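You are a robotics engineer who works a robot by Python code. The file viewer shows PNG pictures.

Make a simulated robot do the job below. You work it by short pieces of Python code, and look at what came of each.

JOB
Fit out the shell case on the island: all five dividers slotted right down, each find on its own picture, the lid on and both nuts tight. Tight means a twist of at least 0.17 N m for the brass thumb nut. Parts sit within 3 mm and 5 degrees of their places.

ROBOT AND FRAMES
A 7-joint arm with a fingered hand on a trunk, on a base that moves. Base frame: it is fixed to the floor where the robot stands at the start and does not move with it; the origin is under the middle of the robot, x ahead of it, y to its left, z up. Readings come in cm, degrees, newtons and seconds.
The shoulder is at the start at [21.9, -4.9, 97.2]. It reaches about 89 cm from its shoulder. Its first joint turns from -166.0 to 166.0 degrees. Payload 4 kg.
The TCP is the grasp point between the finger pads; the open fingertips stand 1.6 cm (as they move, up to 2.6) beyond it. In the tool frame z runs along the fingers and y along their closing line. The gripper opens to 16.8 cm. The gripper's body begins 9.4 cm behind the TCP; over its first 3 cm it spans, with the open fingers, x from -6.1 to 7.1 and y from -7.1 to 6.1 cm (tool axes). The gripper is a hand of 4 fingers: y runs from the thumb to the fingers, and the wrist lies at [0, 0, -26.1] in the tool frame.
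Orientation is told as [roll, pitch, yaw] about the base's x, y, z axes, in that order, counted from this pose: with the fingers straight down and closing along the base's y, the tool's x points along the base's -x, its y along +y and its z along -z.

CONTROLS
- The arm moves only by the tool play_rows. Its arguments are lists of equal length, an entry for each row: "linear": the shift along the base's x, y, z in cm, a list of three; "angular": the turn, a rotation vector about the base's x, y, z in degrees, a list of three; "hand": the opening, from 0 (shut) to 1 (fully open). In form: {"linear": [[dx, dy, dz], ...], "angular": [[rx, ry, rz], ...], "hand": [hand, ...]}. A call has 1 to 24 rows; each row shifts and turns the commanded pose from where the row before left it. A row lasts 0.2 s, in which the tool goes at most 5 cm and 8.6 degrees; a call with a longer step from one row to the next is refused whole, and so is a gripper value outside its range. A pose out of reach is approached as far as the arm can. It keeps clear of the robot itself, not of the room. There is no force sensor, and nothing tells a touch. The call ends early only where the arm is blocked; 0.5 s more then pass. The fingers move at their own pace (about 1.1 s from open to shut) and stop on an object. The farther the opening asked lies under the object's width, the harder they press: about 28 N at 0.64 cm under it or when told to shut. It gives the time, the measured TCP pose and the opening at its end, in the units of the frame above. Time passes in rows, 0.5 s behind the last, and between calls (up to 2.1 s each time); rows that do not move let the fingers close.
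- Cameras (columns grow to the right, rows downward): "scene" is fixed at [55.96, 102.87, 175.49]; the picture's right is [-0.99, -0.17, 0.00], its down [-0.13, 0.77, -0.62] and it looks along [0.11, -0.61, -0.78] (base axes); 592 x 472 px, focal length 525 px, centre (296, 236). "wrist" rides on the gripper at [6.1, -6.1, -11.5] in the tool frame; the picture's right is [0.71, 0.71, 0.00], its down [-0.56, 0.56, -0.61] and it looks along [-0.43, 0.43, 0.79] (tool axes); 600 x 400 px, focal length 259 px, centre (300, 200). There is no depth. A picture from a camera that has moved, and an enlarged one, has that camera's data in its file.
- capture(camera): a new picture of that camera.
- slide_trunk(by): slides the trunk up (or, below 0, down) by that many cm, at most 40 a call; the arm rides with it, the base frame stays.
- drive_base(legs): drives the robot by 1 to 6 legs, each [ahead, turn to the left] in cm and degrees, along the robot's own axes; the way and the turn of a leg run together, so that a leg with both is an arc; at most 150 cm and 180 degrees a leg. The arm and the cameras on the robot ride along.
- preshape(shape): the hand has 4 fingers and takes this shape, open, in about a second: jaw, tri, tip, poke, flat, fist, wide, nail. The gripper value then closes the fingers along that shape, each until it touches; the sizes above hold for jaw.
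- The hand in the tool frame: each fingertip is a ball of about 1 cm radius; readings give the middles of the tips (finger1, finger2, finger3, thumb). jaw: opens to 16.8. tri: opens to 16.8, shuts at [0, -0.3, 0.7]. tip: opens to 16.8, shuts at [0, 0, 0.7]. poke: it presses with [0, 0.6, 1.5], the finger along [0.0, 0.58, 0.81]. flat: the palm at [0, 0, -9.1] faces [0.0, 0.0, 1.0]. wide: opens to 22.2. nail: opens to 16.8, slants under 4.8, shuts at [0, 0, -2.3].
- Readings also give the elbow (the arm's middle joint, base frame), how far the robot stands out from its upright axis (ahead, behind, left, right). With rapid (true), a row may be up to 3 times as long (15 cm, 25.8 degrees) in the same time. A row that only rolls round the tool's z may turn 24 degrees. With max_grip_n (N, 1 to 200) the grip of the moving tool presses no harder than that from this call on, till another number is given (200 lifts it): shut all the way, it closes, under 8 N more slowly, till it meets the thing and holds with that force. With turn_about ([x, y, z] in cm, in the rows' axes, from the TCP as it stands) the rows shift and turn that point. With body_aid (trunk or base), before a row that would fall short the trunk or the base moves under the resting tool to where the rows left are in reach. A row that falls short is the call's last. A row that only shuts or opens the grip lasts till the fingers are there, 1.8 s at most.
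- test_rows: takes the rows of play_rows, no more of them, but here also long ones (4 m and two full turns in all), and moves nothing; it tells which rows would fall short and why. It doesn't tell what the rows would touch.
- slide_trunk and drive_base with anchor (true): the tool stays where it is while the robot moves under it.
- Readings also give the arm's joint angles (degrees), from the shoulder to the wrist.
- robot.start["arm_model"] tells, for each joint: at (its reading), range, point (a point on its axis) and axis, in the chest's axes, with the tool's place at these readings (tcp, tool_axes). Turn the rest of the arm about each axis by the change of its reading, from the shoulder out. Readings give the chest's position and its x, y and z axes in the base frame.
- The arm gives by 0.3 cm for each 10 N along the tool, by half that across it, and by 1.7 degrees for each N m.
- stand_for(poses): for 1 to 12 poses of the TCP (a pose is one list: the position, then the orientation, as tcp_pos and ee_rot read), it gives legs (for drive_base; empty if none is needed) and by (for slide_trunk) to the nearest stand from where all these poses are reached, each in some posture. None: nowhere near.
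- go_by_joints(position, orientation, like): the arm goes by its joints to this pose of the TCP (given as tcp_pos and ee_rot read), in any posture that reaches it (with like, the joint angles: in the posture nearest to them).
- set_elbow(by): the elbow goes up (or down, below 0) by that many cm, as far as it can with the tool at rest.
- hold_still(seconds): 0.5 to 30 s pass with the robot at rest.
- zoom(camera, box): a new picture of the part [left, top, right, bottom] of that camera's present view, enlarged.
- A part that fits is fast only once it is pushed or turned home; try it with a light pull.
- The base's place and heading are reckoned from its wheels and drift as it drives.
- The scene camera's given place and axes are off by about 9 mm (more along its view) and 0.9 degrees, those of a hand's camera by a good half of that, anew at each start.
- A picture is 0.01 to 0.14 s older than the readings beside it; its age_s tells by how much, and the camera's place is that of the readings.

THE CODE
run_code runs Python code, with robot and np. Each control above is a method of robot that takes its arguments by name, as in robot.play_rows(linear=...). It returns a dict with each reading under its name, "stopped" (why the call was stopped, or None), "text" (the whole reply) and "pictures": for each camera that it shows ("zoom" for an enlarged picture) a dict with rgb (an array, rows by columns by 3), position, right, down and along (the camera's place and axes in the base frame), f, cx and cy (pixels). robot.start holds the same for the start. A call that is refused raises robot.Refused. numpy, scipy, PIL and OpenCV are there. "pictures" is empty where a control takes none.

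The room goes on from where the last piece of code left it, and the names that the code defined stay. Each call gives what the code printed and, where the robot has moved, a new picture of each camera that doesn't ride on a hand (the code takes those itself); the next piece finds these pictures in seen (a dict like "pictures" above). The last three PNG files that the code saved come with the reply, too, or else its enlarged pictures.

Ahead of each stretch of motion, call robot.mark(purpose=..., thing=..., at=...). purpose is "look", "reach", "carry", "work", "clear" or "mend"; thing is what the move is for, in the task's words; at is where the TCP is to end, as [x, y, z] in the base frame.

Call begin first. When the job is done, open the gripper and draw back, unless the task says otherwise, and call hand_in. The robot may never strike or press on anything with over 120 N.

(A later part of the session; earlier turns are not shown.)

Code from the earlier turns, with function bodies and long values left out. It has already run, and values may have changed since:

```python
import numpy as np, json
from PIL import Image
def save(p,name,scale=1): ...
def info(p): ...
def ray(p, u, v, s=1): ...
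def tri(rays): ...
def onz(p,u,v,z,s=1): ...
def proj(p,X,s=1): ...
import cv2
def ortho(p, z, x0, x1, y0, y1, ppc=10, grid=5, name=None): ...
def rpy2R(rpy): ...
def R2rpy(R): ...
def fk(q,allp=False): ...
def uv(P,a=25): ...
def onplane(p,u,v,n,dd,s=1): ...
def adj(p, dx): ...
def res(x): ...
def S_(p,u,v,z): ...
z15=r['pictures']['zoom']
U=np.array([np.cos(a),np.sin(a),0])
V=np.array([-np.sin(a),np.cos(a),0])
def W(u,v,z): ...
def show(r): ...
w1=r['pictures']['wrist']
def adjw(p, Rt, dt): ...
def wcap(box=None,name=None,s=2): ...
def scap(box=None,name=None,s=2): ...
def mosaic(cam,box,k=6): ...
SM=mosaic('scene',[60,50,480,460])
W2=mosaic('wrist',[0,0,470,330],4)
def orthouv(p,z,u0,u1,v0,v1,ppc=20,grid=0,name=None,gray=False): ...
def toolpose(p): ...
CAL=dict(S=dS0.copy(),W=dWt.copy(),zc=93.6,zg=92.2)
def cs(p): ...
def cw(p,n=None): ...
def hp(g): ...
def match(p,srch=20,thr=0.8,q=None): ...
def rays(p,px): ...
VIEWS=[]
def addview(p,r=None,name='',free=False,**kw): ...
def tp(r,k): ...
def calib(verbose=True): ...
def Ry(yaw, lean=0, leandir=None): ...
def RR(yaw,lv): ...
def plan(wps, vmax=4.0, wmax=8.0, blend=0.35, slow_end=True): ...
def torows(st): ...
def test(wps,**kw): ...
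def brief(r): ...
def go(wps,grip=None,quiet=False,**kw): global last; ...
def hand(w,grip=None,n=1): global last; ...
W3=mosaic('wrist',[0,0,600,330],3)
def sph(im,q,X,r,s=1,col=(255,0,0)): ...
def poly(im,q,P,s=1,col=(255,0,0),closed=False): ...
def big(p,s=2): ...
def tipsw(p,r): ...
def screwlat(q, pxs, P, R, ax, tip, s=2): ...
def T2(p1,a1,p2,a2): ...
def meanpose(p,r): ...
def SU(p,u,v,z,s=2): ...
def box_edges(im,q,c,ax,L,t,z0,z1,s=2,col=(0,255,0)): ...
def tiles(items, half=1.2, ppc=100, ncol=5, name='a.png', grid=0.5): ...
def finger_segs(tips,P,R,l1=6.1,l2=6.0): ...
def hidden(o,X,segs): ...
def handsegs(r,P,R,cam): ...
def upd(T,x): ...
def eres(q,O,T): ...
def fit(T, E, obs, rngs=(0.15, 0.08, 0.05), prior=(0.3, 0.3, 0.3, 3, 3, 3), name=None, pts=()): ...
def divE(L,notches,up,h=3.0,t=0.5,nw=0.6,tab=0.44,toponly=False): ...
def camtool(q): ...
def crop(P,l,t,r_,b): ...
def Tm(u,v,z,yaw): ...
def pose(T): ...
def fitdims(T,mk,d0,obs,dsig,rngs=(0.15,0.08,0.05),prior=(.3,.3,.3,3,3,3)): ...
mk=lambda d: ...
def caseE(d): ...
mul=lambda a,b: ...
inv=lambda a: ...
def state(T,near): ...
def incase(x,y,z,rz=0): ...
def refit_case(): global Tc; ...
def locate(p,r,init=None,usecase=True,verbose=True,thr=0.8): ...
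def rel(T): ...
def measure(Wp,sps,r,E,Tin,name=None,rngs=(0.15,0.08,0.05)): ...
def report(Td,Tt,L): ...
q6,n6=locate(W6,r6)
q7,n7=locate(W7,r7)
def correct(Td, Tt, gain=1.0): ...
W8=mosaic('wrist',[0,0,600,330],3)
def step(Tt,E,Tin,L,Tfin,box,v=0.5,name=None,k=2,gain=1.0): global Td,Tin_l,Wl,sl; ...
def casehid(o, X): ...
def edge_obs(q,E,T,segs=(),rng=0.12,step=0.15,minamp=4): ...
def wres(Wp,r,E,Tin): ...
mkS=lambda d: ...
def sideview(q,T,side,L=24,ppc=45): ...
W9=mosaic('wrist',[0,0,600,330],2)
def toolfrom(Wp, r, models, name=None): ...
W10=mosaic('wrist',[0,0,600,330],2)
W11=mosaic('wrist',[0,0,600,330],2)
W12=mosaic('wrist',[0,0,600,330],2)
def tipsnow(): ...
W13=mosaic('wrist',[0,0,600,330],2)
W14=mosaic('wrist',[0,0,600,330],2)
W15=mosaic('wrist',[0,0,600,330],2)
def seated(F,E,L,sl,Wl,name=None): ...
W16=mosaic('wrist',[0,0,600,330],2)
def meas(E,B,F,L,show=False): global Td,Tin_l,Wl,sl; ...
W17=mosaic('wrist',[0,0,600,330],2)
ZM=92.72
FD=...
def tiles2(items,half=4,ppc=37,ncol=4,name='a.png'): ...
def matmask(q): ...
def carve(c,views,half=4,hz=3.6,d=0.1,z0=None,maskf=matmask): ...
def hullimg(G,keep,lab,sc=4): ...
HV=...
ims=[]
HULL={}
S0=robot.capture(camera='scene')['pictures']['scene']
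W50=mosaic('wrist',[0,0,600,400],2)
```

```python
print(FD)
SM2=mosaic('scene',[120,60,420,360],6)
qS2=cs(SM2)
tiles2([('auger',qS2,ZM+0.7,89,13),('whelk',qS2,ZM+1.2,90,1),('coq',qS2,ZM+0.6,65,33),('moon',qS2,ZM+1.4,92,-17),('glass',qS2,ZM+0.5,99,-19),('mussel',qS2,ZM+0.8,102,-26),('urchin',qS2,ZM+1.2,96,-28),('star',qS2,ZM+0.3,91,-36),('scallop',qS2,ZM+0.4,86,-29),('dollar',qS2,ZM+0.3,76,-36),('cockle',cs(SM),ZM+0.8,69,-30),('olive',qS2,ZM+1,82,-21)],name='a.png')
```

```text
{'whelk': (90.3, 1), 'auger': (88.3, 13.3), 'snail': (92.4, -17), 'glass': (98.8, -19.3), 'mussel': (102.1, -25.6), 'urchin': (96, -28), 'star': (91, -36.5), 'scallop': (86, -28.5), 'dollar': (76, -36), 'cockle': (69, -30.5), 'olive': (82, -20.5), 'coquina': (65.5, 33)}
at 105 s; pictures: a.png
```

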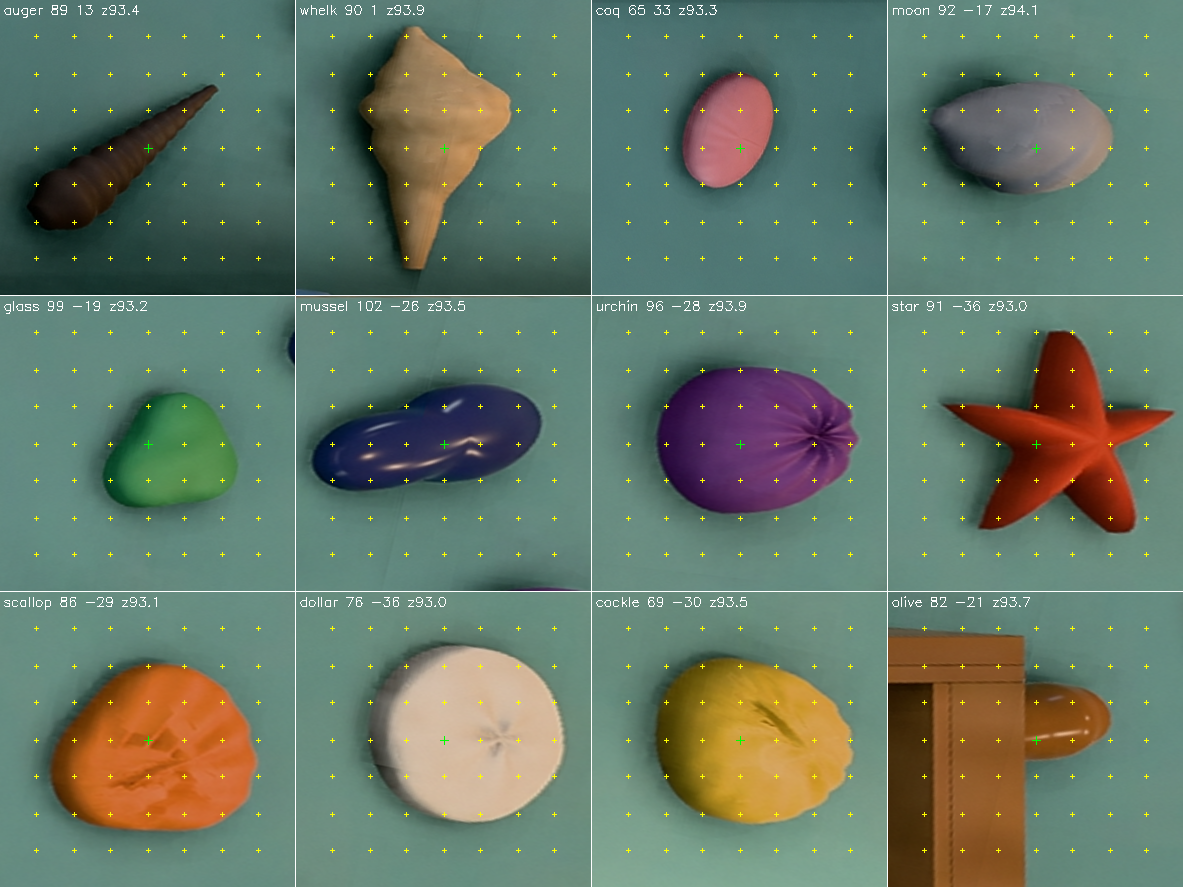

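```python
def M3(X): # base -> mat, unrounded
    X=np.asarray(X,float); return np.stack([X@U,X@V,X[...,2]],-1)
cth=np.radians(0.29); CC=np.array([72.983,0.09])
def tocase(Q):
    d=Q[...,:2]-CC; return np.stack([d[...,0]*np.cos(cth)+d[...,1]*np.sin(cth),-d[...,0]*np.sin(cth)+d[...,1]*np.cos(cth),Q[...,2]],-1)
CB={'wall-u':(-11.96,-10.77,-17.43,17.43,96.70),'wall+u':(10.77,11.96,-17.43,17.43,96.70),'wall-v':(-11.96,11.96,-17.43,-15.035,96.70),'wall+v':(-11.96,11.96,15.035,17.43,96.70),
    'floor':(-11,11,-16,16,93.53),'stud-':(-.3,.3,-16.6,-16,98.3),'stud+':(-.3,.3,16,16.6,98.3)}
for y in (-4.505,2.61): CB['L%.0f'%y]=(y-.25,y+.25,-15.1,15.1,96.42)
for x_ in (-6.105,1.708,8.719): CB['S%.0f'%x_]=(-11,11,x_-.25,x_+.25,96.42)
MB={'mat':(0,200,-100,100,92.72),'lid':(69.7,104.6,18.8,42.7,93.45),'knob':(85.9,88.3,29.5,31.9,96.3),'pegs+':(88.3,104.6,6.5,8.5,93.65),'pegs-':(88.3,104.6,-8.3,-6.3,93.65),'nutA':(63.1,65.5,26.4,28.8,94.1),'nutB':(72.2,74.7,-22.9,-20.4,94.1)}
FB={'whelk':(86.6,93.4,-0.6,2.5,95.4),'snail':(90.8,93.8,-19,-14.8,95.6),'glass':(97.2,100.4,-21.2,-17.7,93.8),'mussel':(100.7,103.6,-28.6,-22.5,94.4),'urchin':(94.1,98.1,-30.3,-26.2,95.3),'star':(88.6,94,-39.3,-33.3,93.7),'scallop':(83.5,88.1,-31.2,-26.3,94.1),'dollar':(73.9,78.6,-38.8,-34,93.6),'cockle':(66.8,71.3,-32.5,-28,94.8),'olive':(81.2,83.6,-23.4,-18,94.7),'coquina':(63.9,67,32.1,34.5,93.9),'auger':(86.8,90.6,11.3,16.1,94.4)}
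def bdist(Q,b):
    du=np.maximum(b[0]-Q[...,0],Q[...,0]-b[1]); dv=np.maximum(b[2]-Q[...,1],Q[...,1]-b[3]); dz=Q[...,2]-b[4]; D=np.stack([du,dv,dz],-1)
    return np.linalg.norm(np.maximum(D,0),axis=-1)+np.minimum(D.max(-1),0)
def nomtips(w,shape='tip',idle=(12.35,-1.2)):
    r=w/2+0.95
    if shape=='jaw': return [[r,0,.65],[0,r,.65],[-r,0,.65],[0,-r,.65]]
    return [[idle[0],0,idle[1]],[0,r,.65],[-idle[0],0,idle[1]],[0,-r,.65]]
def clear(p,yaw,tips,lean=(0,0),skip=(),per=False,rad=0.95):
    R_=RR(yaw,np.array(lean,float)); segs=finger_segs(tips,W(*p),R_); out=[]
    for k in range(4):
        Q=M3(np.concatenate([np.linspace(segs[2*k+1][1],segs[2*k+1][0],25),np.linspace(segs[2*k][1],segs[2*k][0],7)])); rr=np.concatenate([np.linspace(rad,rad+0.15,25),np.full(7,1.4)]); Qc=tocase(Q)
        ds={n:(bdist(Qc,b)-rr).min() for n,b in CB.items() if n not in skip}; ds.update({n:(bdist(Q,b)-rr).min() for n,b in {**MB,**FB}.items() if n not in skip})
        n=min(ds,key=ds.get); out.append((n,round(float(ds[n]),2)))
    return out if per else min(o[1] for o in out)
def lowest(uv_,yaw,tips,lean=(0,0),skip=(),marg=0.03):
    lo,hi=94.,100.
    for _ in range(11):
        m_=(lo+hi)/2
        if clear([*uv_,m_],yaw,tips,lean,skip)>marg: hi=m_
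        else: lo=m_
    return hi
# pinch direction = yaw+90
for d in (39,45,50,55,60):
    print(d,clear([88.65,14.0,94.4],d-90,nomtips(2.6),skip=('mat','auger'),per=True),clear([88.65,14.0,94.4],d-90,nomtips(1.2,idle=(9.7,.5)),skip=('mat','auger'),per=True))
for d in (0,-15,-25,-35,-45,15,25,35,45):
    c=np.array([65.25,-10.5])+0.5*np.array([-np.sin(np.radians(d)),np.cos(np.radians(d))])*[0,1]
    z_=lowest(c,d-90,nomtips(1.6)); print(d,'drop %.2f'%(z_-94.4-0.81),clear([*c,z_],d-90,nomtips(1.6),per=True))
```

```text
39 [('lid', 1.2), ('lid', 2.28), ('pegs+', 1.91), ('wall+u', -0.53)] [('lid', -0.5), ('lid', 2.66), ('pegs+', -0.7), ('wall+u', -0.11)]
45 [('lid', 1.2), ('lid', 2.07), ('pegs+', 1.36), ('wall+u', -0.26)] [('lid', -0.5), ('lid', 2.5), ('pegs+', -0.7), ('wall+u', 0.12)]
50 [('lid', 1.2), ('lid', 1.92), ('pegs+', 1.05), ('wall+u', -0.01)] [('lid', -0.5), ('lid', 2.37), ('pegs+', -0.7), ('wall+u', 0.34)]
55 [('lid', 1.2), ('lid', 1.79), ('pegs+', 1.0), ('wall+u', 0.27)] [('lid', -0.5), ('lid', 2.26), ('pegs+', -0.7), ('wall+u', 0.59)]
60 [('wall+v', 0.97), ('lid', 1.67), ('pegs+', 1.0), ('wall+u', 0.57)] [('lid', -0.5), ('lid', 2.16), ('pegs+', -0.25), ('wall+u', 0.86)]
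0 drop 2.08 [('S2', 1.15), ('L-5', 0.23), ('wall-v', 3.95), ('wall-u', 0.04)]
-15 drop 1.96 [('L-5', 1.0), ('L-5', 0.22), ('wall-v', 3.59), ('wall-u', 0.04)]
-25 drop 1.74 [('S2', 0.83), ('L-5', 0.22), ('wall-u', 3.01), ('wall-u', 0.04)]
-35 drop 1.39 [('S2', 1.1), ('L-5', 0.21), ('wall-u', 2.85), ('wall-u', 0.04)]
-45 drop 0.80 [('L3', 0.63), ('L-5', 0.2), ('wall-u', 3.21), ('wall-u', 0.04)]
15 drop 1.97 [('wall-u', 0.73), ('L-5', 0.22), ('wall-v', 3.61), ('wall-u', 0.04)]
25 drop 1.76 [('wall-u', 0.82), ('L-5', 0.22), ('wall-v', 3.0), ('wall-u', 0.04)]
35 drop 1.42 [('wall-u', 2.11), ('L-5', 0.21), ('wall-v', 2.03), ('wall-u', 0.04)]
45 drop 0.84 [('wall-u', 3.16), ('L-5', 0.2), ('stud-', 0.48), ('wall-u', 0.04)]
at 105 s; pictures: none, as the robot has not moved
```

```python
robot.mark(purpose='reach',thing='auger',at=W(88.65,14.0,94.45).tolist())
wps=[dict(d=[0,0,2.6],v=2.6),dict(p=[86.5,13.3,101.0],yaw=-30,lean=[0,0]),dict(p=[88.65,14.0,98.5],yaw=-33,v=3)]
test(wps)
r=go(wps)
Wa=mosaic('wrist',[0,0,600,330],2); Image.fromarray(Wa['rgb']).save('w.png')
qa,na=locate(Wa,r)
print(M3(camtool(qa)[0]))
tiles2([('S',qS2,ZM+0.65,89,13),('W',qa,ZM+0.65,89,13),('W',qa,ZM+0.15,89,13)],ncol=3,ppc=45)
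```

```text
7 rows: every row is in reach
fingertips at the last pose, as now bent (base frame): [[63.8, 49.7, 99.6], [76.5, 50.0, 97.8], [88.2, 45.6, 99.7], [75.6, 45.2, 97.8]]
t 106.6 stopped None tcp [88.55 13.87 98.56] err [-0.1  -0.13  0.06] roterr [-0.25  0.16  0.2 ] grip 3.15 
  tips [[12.45, -0.03, -1.35], [-0.04, 2.41, 0.61], [-12.37, -0.08, -1.16], [-0.06, -2.4, 0.57]] q [35.5, -67.3, 45.1, 55.5, 0.6, 79.6, -25.7] trunk 0.1
locate 0 184 [ 0.02  0.05  0.01 -0.02 -0.04  0.04] sd [0.03, 0.028, 0.017, 0.099, 0.124, 0.052]
[88.63 13.91 98.43]
at 107 s; pictures: scene, w.png, a.png
```

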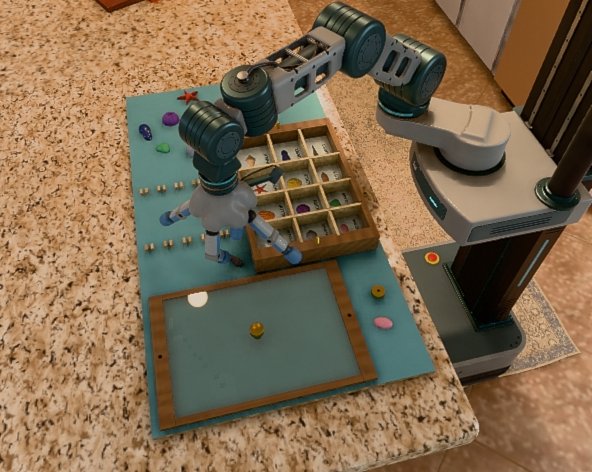

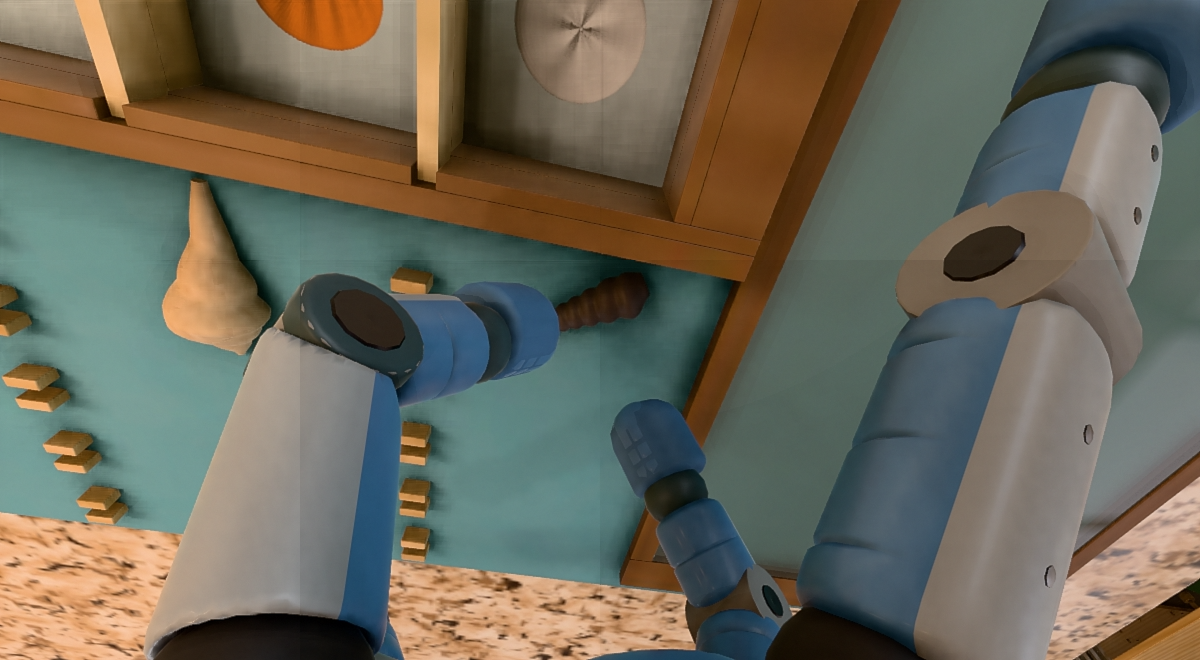

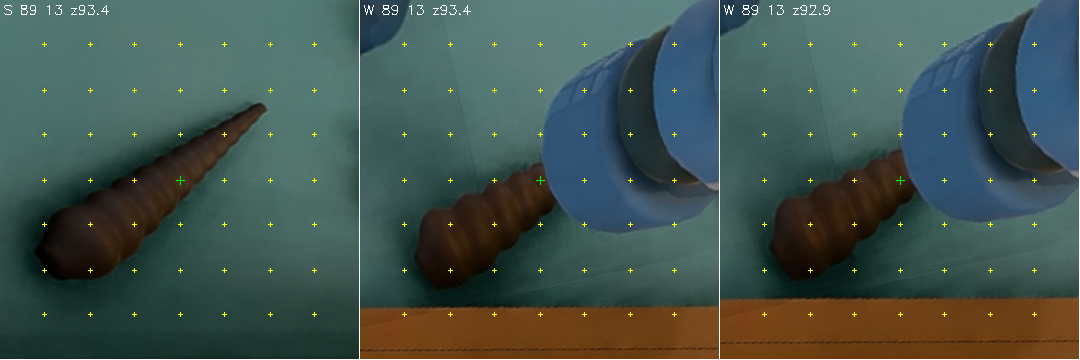

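```python
go([dict(p=[88.65,13.95,95.4],v=2.5),dict(p=[88.65,13.95,94.47],v=1.0)])
r=hand(0,grip=4)
Wb=mosaic('wrist',[150,80,450,280],4); Image.fromarray(Wb['rgb']).save('w.png')
sb=scap([190,200,290,280],'s.png')
```

```text
t 107.5 stopped None tcp [88.63 13.78 94.56] err [-0.02 -0.17  0.09] roterr [-0.14 -0.03  0.3 ] grip 3.15 
  tips [[12.45, -0.03, -1.35], [-0.04, 2.41, 0.61], [-12.37, -0.08, -1.16], [-0.06, -2.4, 0.57]] q [37.1, -69.0, 47.9, 58.4, 0.6, 73.7, -25.6] trunk 0.1
t 108.2 stopped None tcp [88.67 13.49 94.7 ] err [ 0.02 -0.46  0.23] roterr [-0.31  0.08  0.1 ] grip 1.65 
  tips [[12.45, -0.03, -1.35], [0.02, 1.64, 0.6], [-12.37, -0.08, -1.16], [0.03, -1.79, 0.77]] q [37.0, -68.8, 47.9, 58.4, 0.8, 74.1, -25.8] trunk 0.1
at 108 s; pictures: scene, w.png, s.png
```

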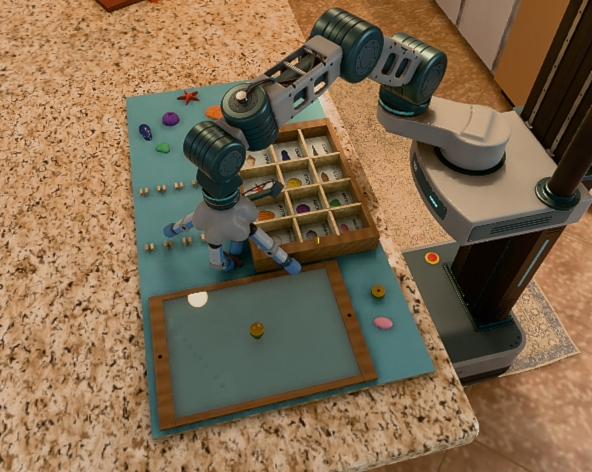

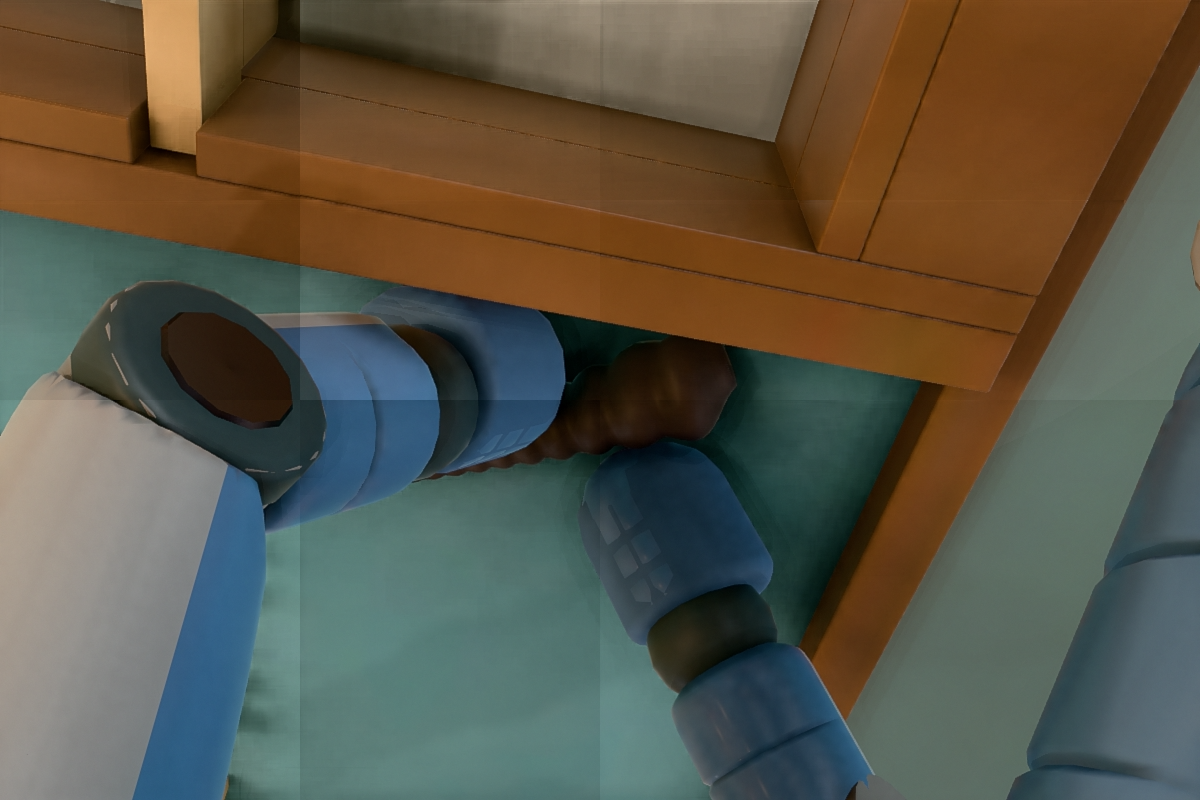

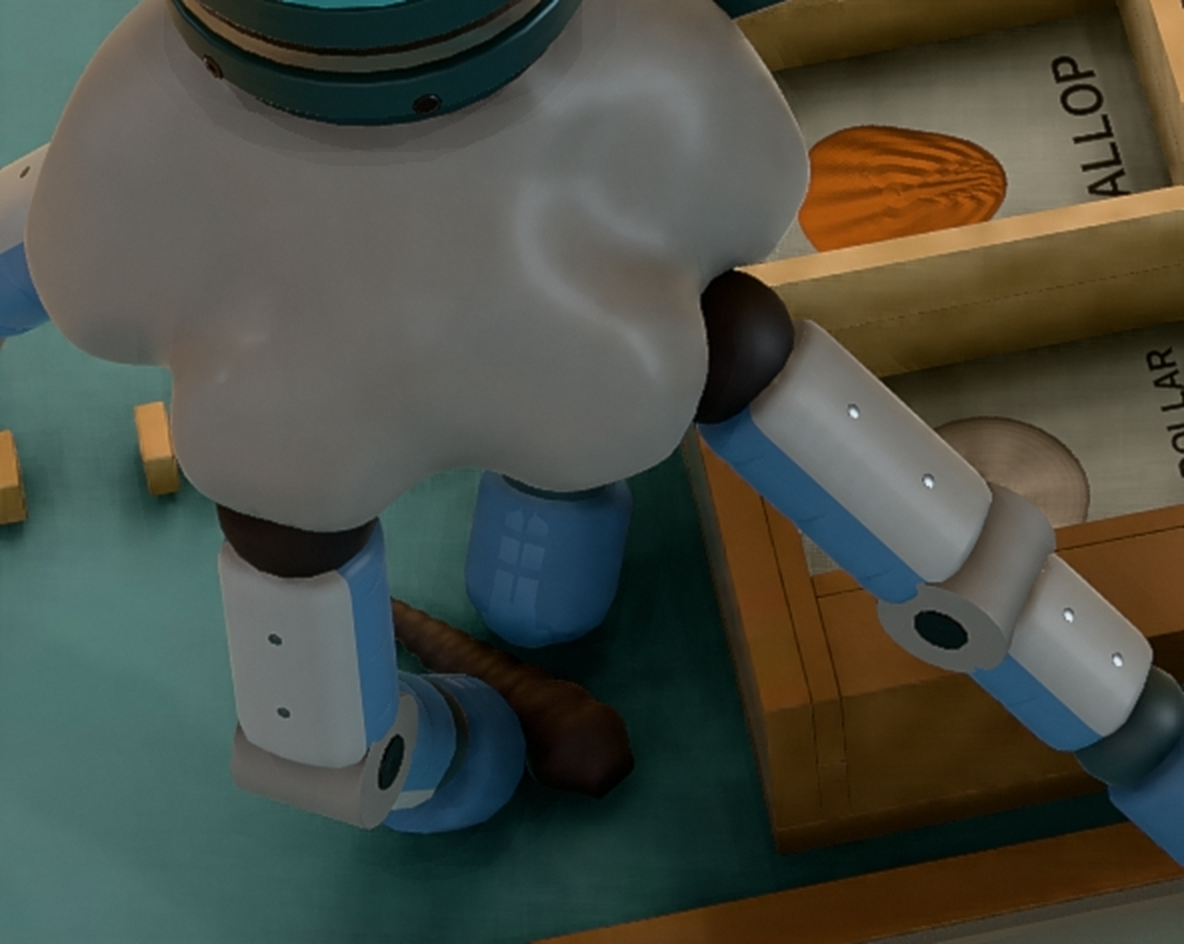

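```python
Wb=mosaic('wrist',[0,0,600,330],2)
qb,nb=locate(Wb,r); Pb,Rb=camtool(qb); print(M3(Pb))
tw=np.array([Pb+Rb@np.array(t) for t in r['fingertips']]); print(M3(tw))
sb=mosaic('scene',[190,200,290,280],6); qs=cs(sb)
Wz=mosaic('wrist',[220,140,370,240],4); qz=cw(Wz,nb)
def circ(im,q,X,rad,s,col=(255,255,0)):
    c=proj(q,X,s); d=(X-q['position']); dep=d@q['along']; e1=np.cross(d,[0,0,1.]); e1/=np.linalg.norm(e1); e2=np.cross(d,e1); e2/=np.linalg.norm(e2)
    th=np.linspace(0,2*np.pi,40); pts=proj(q,X+rad*(np.cos(th)[:,None]*e1+np.sin(th)[:,None]*e2),s); cv2.polylines(im,[np.round(pts*8).astype(np.int32)],True,col,1,cv2.LINE_AA,3)
ims=[]
for q_,s_ in ((qs,2),(qz,2)):
    im=cv2.resize(np.asarray(q_['rgb']),None,fx=s_,fy=s_,interpolation=cv2.INTER_CUBIC); im=np.clip(im*1.8,0,255).astype(np.uint8)
    for t in tw: circ(im,q_,t,0.95,s_)
    ims.append(im)
Image.fromarray(ims[0]).save('s.png'); Image.fromarray(ims[1]).save('w.png')
tiles2([('S0',qS2,ZM+0.65,89,13),('S',qs,ZM+0.65,89,13),('W',qz,ZM+0.65,89,13)],ncol=3,ppc=45)
```

```text
locate 0 158 [ 0.1   0.   -0.06 -0.01 -0.03 -0.01] sd [0.025, 0.022, 0.017, 0.105, 0.127, 0.064]
[88.67 13.63 94.65]
[[78.22 20.39 96.  ]
 [89.55 15.01 94.04]
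 [99.02  6.84 95.82]
 [87.67 12.14 93.9 ]]
at 108 s; pictures: s.png, w.png, a.png
```

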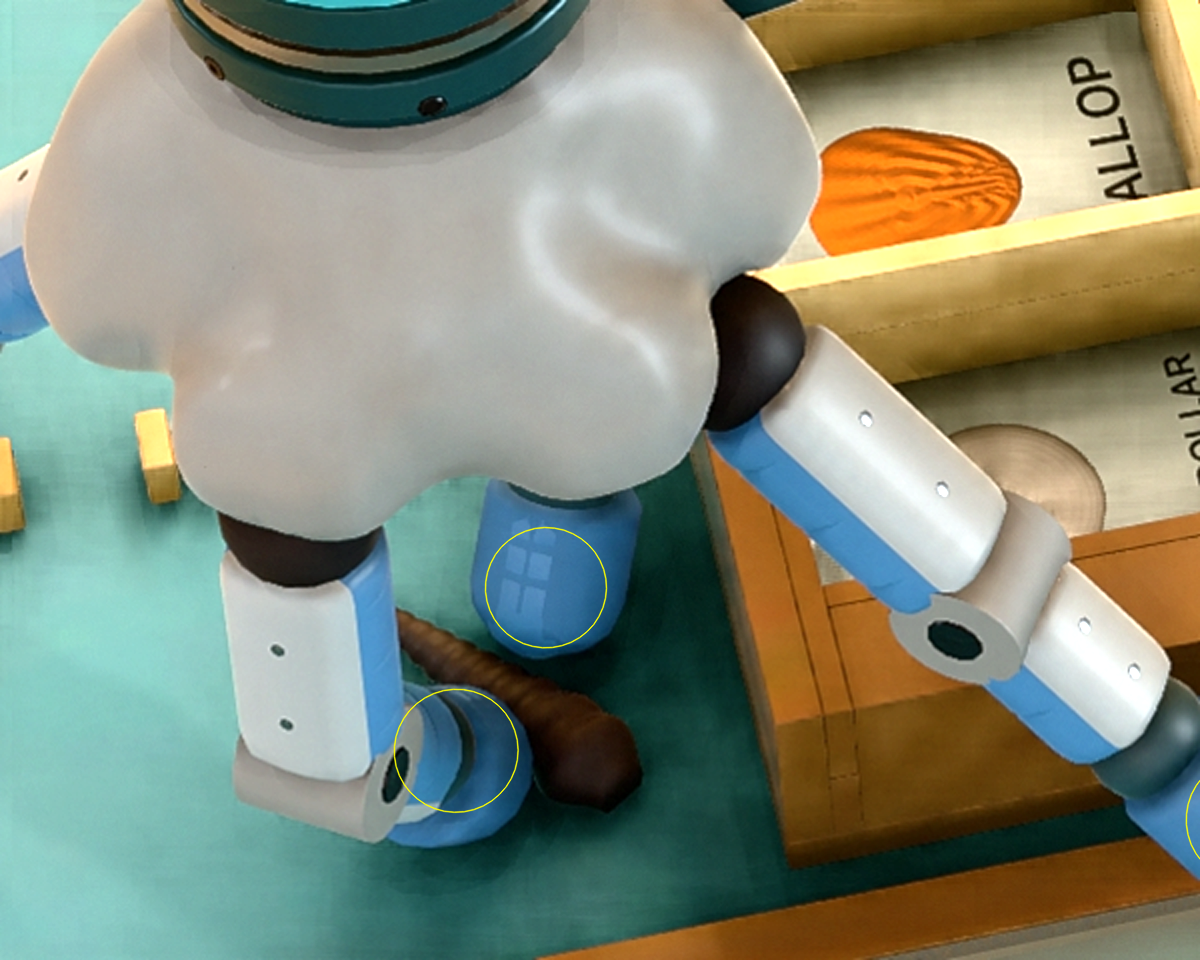

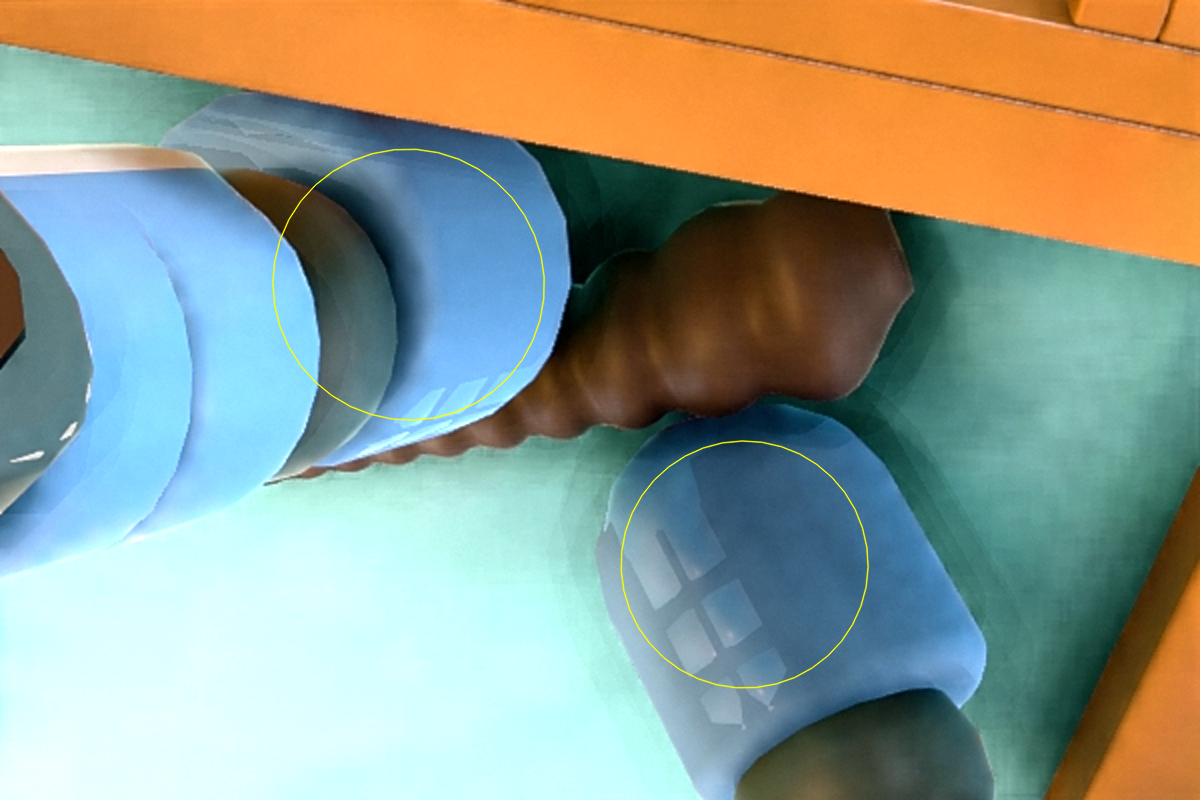

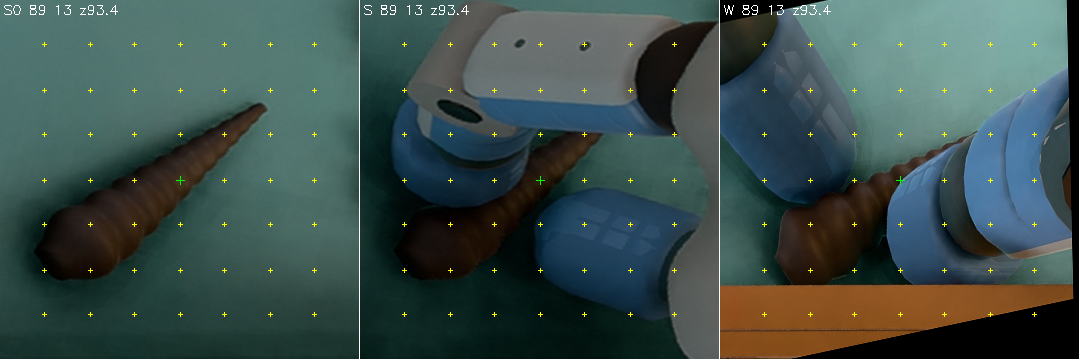

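```python
rr=robot.capture(camera='wrist'); print(rr['text']); 
print(CAL)
```

```text
taken
{'S': array([-0.9 , -0.97, -1.17,  0.65,  0.43, -0.26]), 'W': array([ 0.62, -0.12, -0.15, -0.  ,  0.31,  0.13]), 'zc': np.float64(93.52807183268195), 'zg': np.float64(91.80903764226147)}
at 108 s; pictures: none, as the robot has not moved
```

```python
r=hand(0,grip=7)
sb=mosaic('scene',[190,200,290,280],6); qs=cs(sb)
Wz=mosaic('wrist',[220,140,370,240],4); qz=cw(Wz,nb)
tiles2([('S0',qS2,ZM+0.65,89,13),('S',qs,ZM+0.65,89,13),('W',qz,ZM+0.65,89,13)],ncol=3,ppc=45)
Image.fromarray(np.clip(big(sb)*1.8,0,255).astype(np.uint8)).save('s.png')
```

```text
t 109.2 stopped None tcp [88.72 13.72 94.75] err [ 0.07 -0.23  0.28] roterr [ 0.08 -0.05 -0.1 ] grip 0.73 
  tips [[11.92, 0.04, -0.81], [-0.03, 1.07, 0.66], [-11.91, 0.01, -0.77], [0.02, -1.21, 0.66]] q [37.2, -68.8, 47.9, 58.5, -0.1, 73.7, -25.0] trunk 0.1
at 109 s; pictures: scene, a.png, s.png
```

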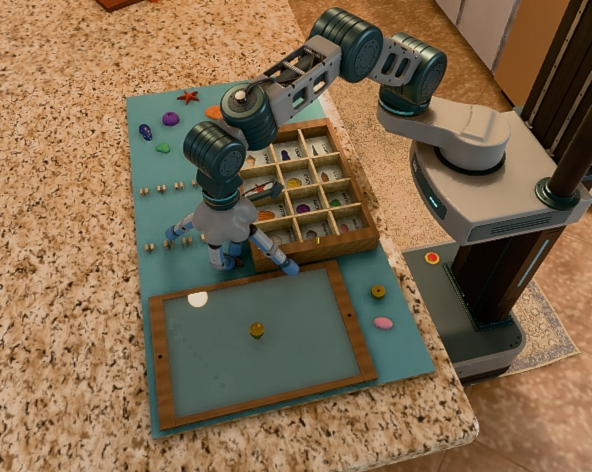

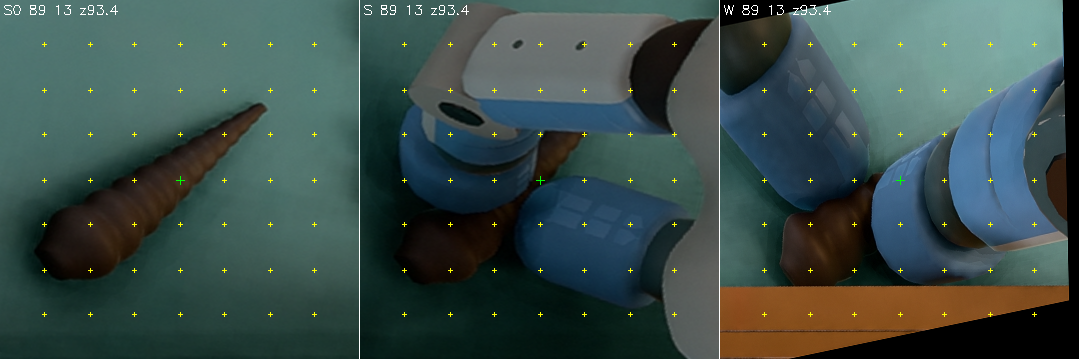

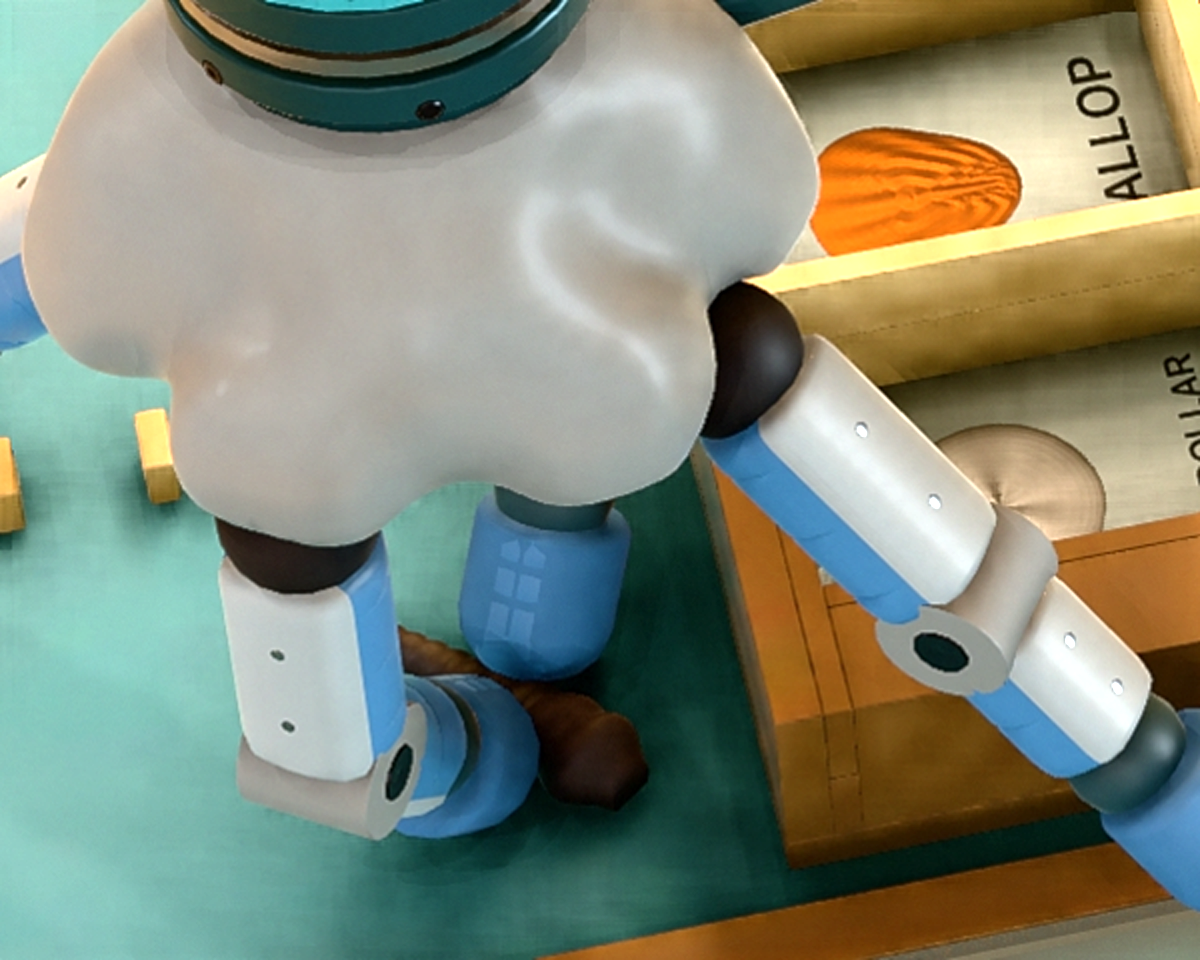

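```python
for n in ['r4','r5','r6','r7','r8','r9','r10','r11','r12','r13','r14','r15','r16','r17']:
    r_=globals()[n]; P_=np.array(r_['tcp_pos']); R_=rpy2R(r_['ee_rot']); tw=M3(P_+np.array(r_['fingertips'])@R_.T)
    print(n,r_['time_s'],r_['shape'],M3(P_),r_['grip_width'],r_['fingertips'],'tipz',tw[:,2])
for k in robot.start:
    if k not in('pictures','arm_model'): print(k,robot.start[k])
Wc=mosaic('wrist',[250,140,350,240],6); Image.fromarray(np.clip(big(Wc)*1.8,0,255).astype(np.uint8)).save('w.png')
```

```text
r4 9.5 tip [96.49  0.47 97.86] 1.17 [[12.4, -0.06, -1.26], [-0.02, 1.45, 0.73], [-12.4, 0.01, -1.3], [-0.03, -1.58, 0.72]] tipz [99.16 97.13 99.12 97.14]
r5 11.9 tip [96.47  0.52 95.67] 0.31 [[12.21, 0.07, -1.08], [0.02, 0.88, 0.55], [-12.16, 0.01, -1.03], [-0.1, -0.84, 0.45]] tipz [96.79 95.12 96.66 95.22]
r6 13.3 tip [ 95.88   0.5  100.66] 0.32 [[11.74, 0.04, -0.9], [0.02, 0.88, 0.55], [-11.74, 0.0, -0.89], [-0.1, -0.84, 0.45]] tipz [101.58 100.11 101.53 100.21]
r7 19.2 tip [ 75.62  -0.44 100.11] 0.32 [[11.83, -0.02, -0.8], [0.02, 0.88, 0.55], [-11.78, -0.06, -0.77], [-0.1, -0.84, 0.45]] tipz [100.87  99.59 100.92  99.63]
r8 20.6 tip [75.9  -0.28 98.12] 0.32 [[11.83, -0.02, -0.8], [0.02, 0.88, 0.55], [-11.78, -0.06, -0.77], [-0.1, -0.84, 0.45]] tipz [98.92 97.6  98.89 97.64]
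r9 27.4 tip [103.68  -7.36  97.85] 1.34 [[12.5, -0.04, -1.25], [0.0, 1.49, 0.55], [-12.44, -0.07, -1.36], [-0.04, -1.61, 0.61]] tipz [99.08 97.37 99.23 97.17]
r10 31.0 tip [103.64  -7.03  96.64] 0.42 [[11.24, 0.01, -0.25], [-0.07, 0.93, 0.47], [-9.78, -0.01, 0.48], [0.06, -0.83, 0.55]] tipz [96.93 96.21 96.13 96.05]
r11 34.5 tip [103.76 -12.31  95.89] 1.16 [[11.72, 0.03, -0.7], [-0.05, 1.58, 0.72], [-9.79, -0.04, 0.37], [0.05, -1.26, 0.47]] tipz [96.65 95.26 95.47 95.35]
r12 36.2 tip [103.83  -6.78  97.93] 1.37 [[12.05, -0.02, -0.87], [-0.01, 0.67, 0.24], [-12.09, 0.03, -0.98], [-0.02, -1.06, 0.29]] tipz [98.84 97.72 98.87 97.59]
r13 42.1 tip [103.78  -6.69  96.51] 0.21 [[11.94, 0.02, -0.9], [-0.04, 0.9, 0.53], [-11.91, -0.1, -0.9], [0.0, -0.81, 0.64]] tipz [97.43 96.03 97.38 95.83]
r14 54.3 tip [105.3    5.88  97.84] 2.37 [[12.4, 0.02, -1.32], [0.09, 2.09, 0.55], [-12.44, 0.0, -1.31], [-0.02, -2.1, 0.7]] tipz [99.15 97.54 99.14 96.9 ]
r15 57.5 tip [105.21   5.89  96.9 ] 0.36 [[11.77, 0.09, -0.66], [0.01, 0.96, 0.53], [-11.69, 0.01, -0.73], [0.05, -0.78, 0.47]] tipz [97.57 96.49 97.63 96.34]
r16 74.5 tip [99.96 -0.03 97.8 ] 2.39 [[12.38, 0.08, -1.27], [-0.04, 2.03, 0.66], [-12.37, -0.04, -1.18], [-0.04, -2.1, 0.71]] tipz [99.09 97.14 98.96 97.09]
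r17 91.3 tip [61.13 31.43 97.84] 2.28 [[12.45, 0.02, -1.18], [0.04, 2.09, 0.73], [-12.46, 0.03, -1.11], [0.01, -2.12, 0.7]] tipz [99.02 97.19 98.95 97.06]
stopped None
text time_s: 0.0
tcp_pos: [42.66, 3.05, 114.2]
ee_rot: [0.0, 0.0, -0.1]
grip_width: 16.79
shape: jaw
fingertips: [[9.34, 0.02, 0.69], [0.0, 9.33, 0.69], [-9.33, 0.03, 0.67], [0.01, -9.33, 0.72]]
joint angles: [17.2, -38.0, -18.9, 97.8, 0.0, 101.2, -69.1]
elbow: [16.97, -6.55, 131.12]
trunk travel left (down, up): [-53.6, 5.4]
robot x, y, heading: [0.53, 0.21, -0.3]
stands out: [53.2, 25.5, 26.7, 26.7]
chest position: [0.04, 0.05, 105.1]
chest axes: [[1.0, 0.0, 0.0], [0.0, 1.0, 0.0], [0.0, 0.0, 1.0]]
time_s 0.0
tcp_pos [42.66, 3.05, 114.2]
ee_rot [0.0, 0.0, -0.1]
grip_width 16.79
shape jaw
fingertips [[9.34, 0.02, 0.69], [0.0, 9.33, 0.69], [-9.33, 0.03, 0.67], [0.01, -9.33, 0.72]]
joint angles [17.2, -38.0, -18.9, 97.8, 0.0, 101.2, -69.1]
elbow [16.97, -6.55, 131.12]
trunk travel left (down, up) [-53.6, 5.4]
robot x, y, heading [0.53, 0.21, -0.3]
stands out [53.2, 25.5, 26.7, 26.7]
chest position [0.04, 0.05, 105.1]
chest axes [[1.0, 0.0, 0.0], [0.0, 1.0, 0.0], [0.0, 0.0, 1.0]]
at 109 s; pictures: w.png
```

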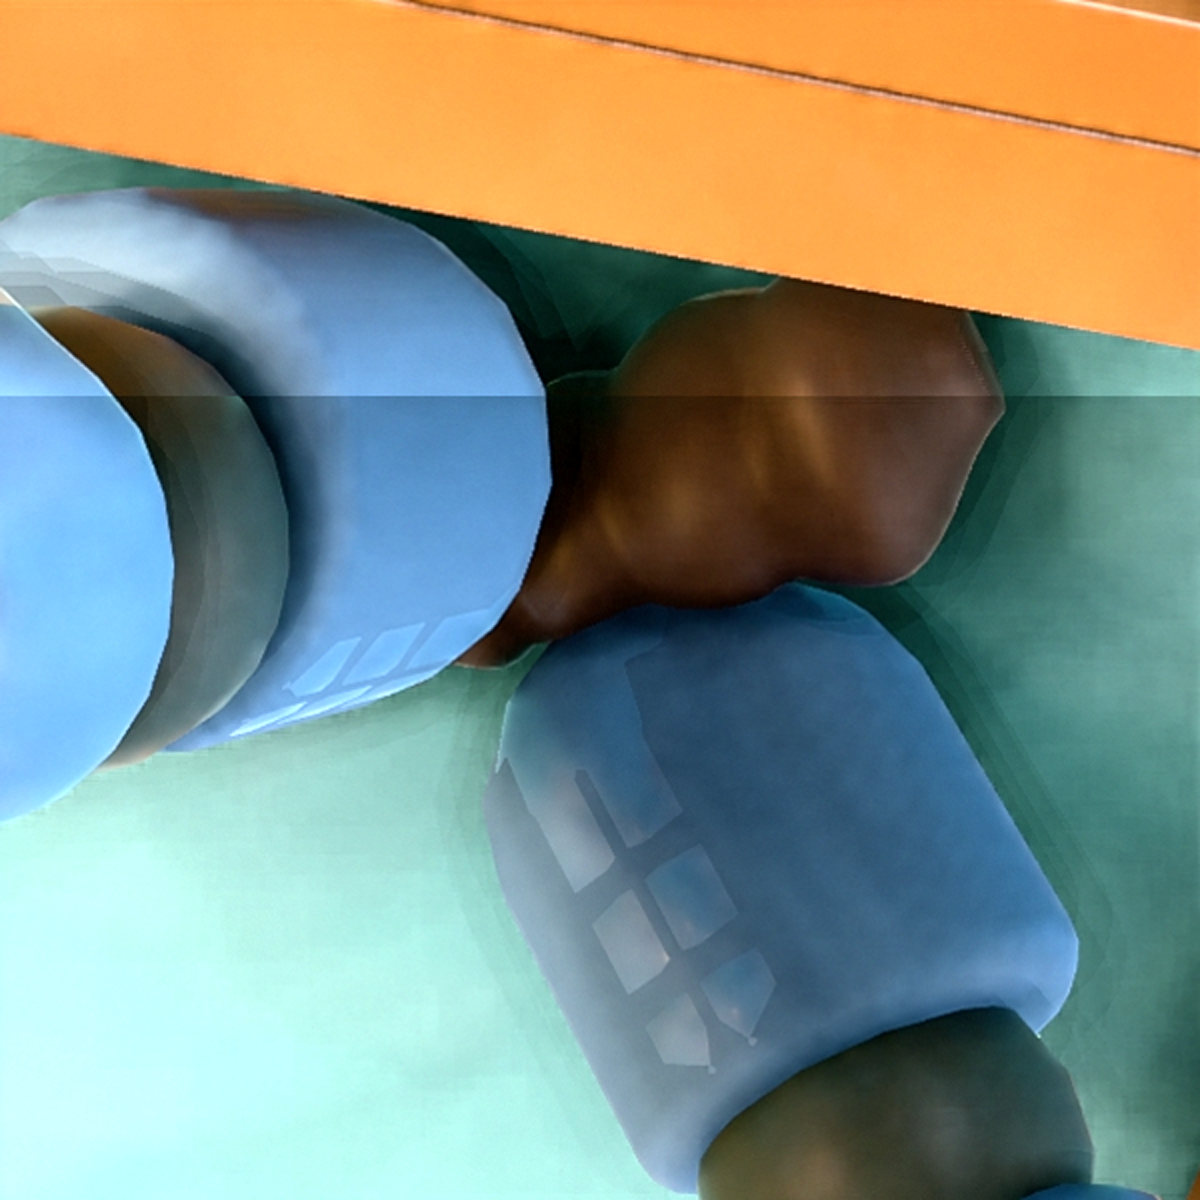

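```python
robot.mark(purpose='carry',thing='auger',at=W(65.3,-10.2,96.5).tolist())
r=go([dict(d=[0,0,1.8],v=0.8)])
Wd_=mosaic('wrist',[250,140,350,240],6)
Image.fromarray(np.clip(np.hstack([Wc['rgb'],Wd_['rgb']])*1.8,0,255).astype(np.uint8)).save('w.png')
sb=mosaic('scene',[190,200,290,280],6)
Image.fromarray(np.clip(big(sb)*1.8,0,255).astype(np.uint8)).save('s.png')
```

```text
t 110.5 stopped None tcp [88.7  13.72 96.32] err [ 0.05 -0.23  0.05] roterr [ 0.08 -0.05  0.1 ] grip 0.0 
  tips [[12.32, 0.04, -1.16], [0.06, 0.87, 0.63], [-12.35, -0.06, -1.16], [-0.03, -0.67, 0.72]] q [36.4, -67.8, 46.3, 57.9, -0.4, 75.8, -25.0] trunk 0.1
at 110 s; pictures: scene, w.png, s.png
```

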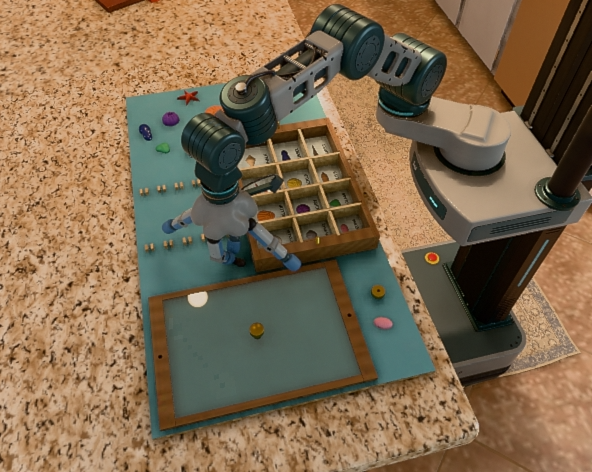

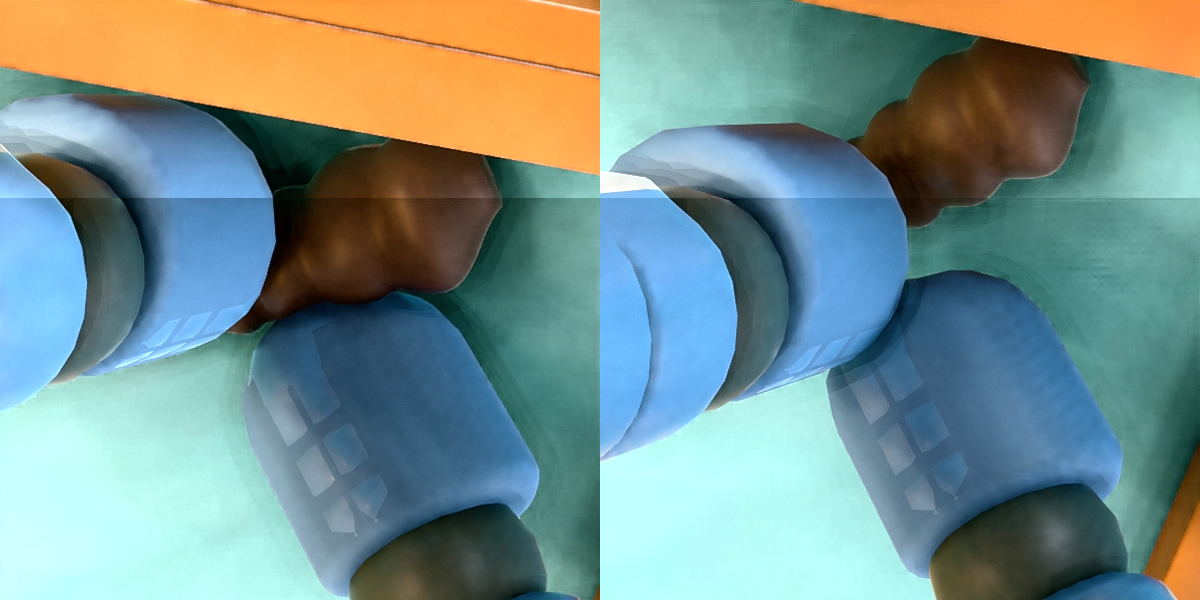

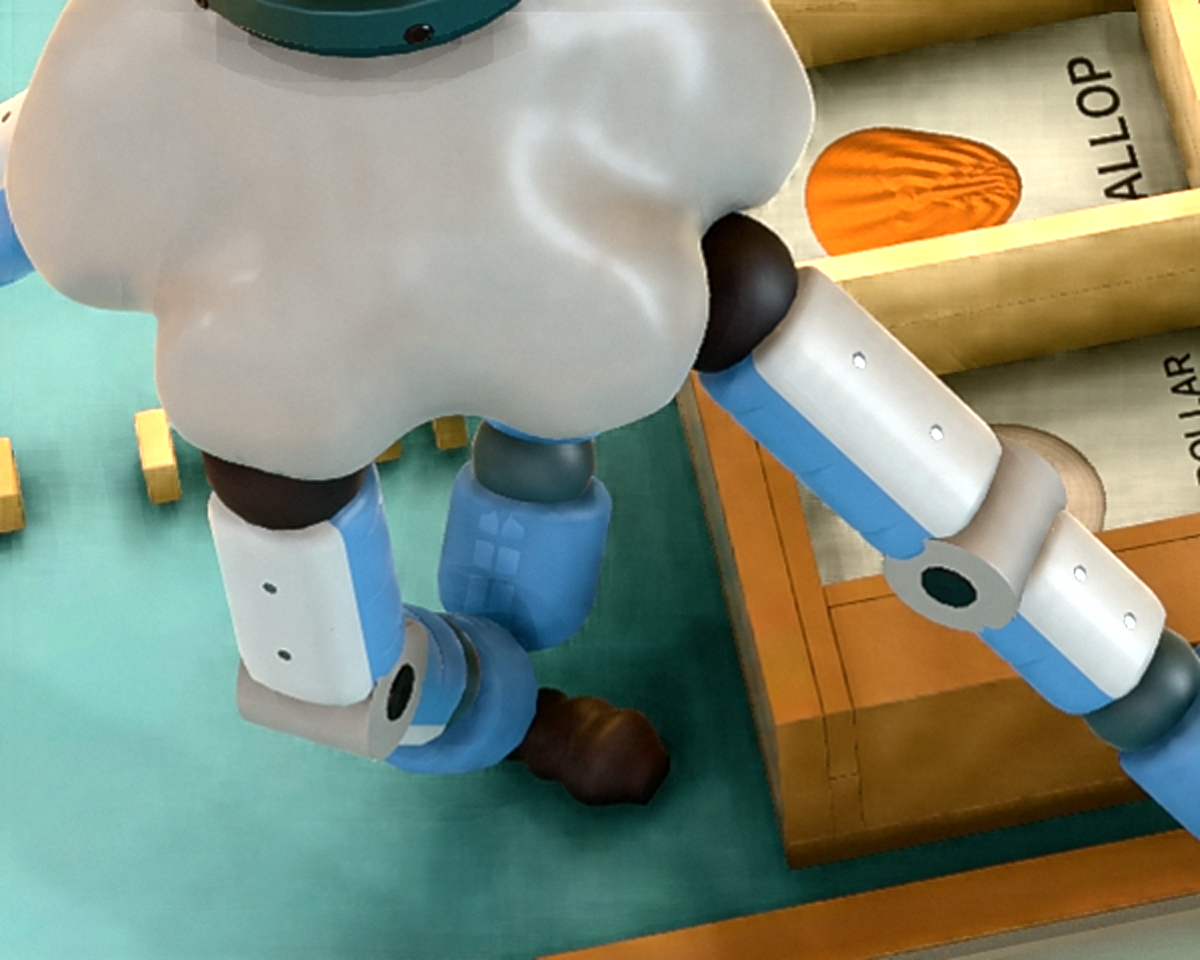

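```python
Wb=mosaic('wrist',[0,0,600,330],2)
qb,nb=locate(Wb,r); Pb,Rb=camtool(qb); print(M3(Pb))
qs=cs(sb); Wz=mosaic('wrist',[220,120,370,220],4); qz=cw(Wz,nb)
tiles2([('S0',qS2,ZM+0.8,88,14),('S',qs,ZM+0.8,88,14),('W',qz,ZM+0.8,88,14)],ncol=3,ppc=49)
im=np.array(Image.open('a.png')); Image.fromarray(np.clip(im*1.7,0,255).astype(np.uint8)).save('a.png')
s1_=mosaic('scene',[280,200,330,250],6); Image.fromarray(np.clip(big(s1_,2)*1.3,0,255).astype(np.uint8)).save('s.png')
```

```text
locate 3 167 [ 0.04  0.04 -0.04 -0.04 -0.01 -0.07] sd [0.006, 0.018, 0.011, 0.078, 0.024, 0.019]
[88.72 13.82 96.18]
at 110 s; pictures: a.png, s.png
```

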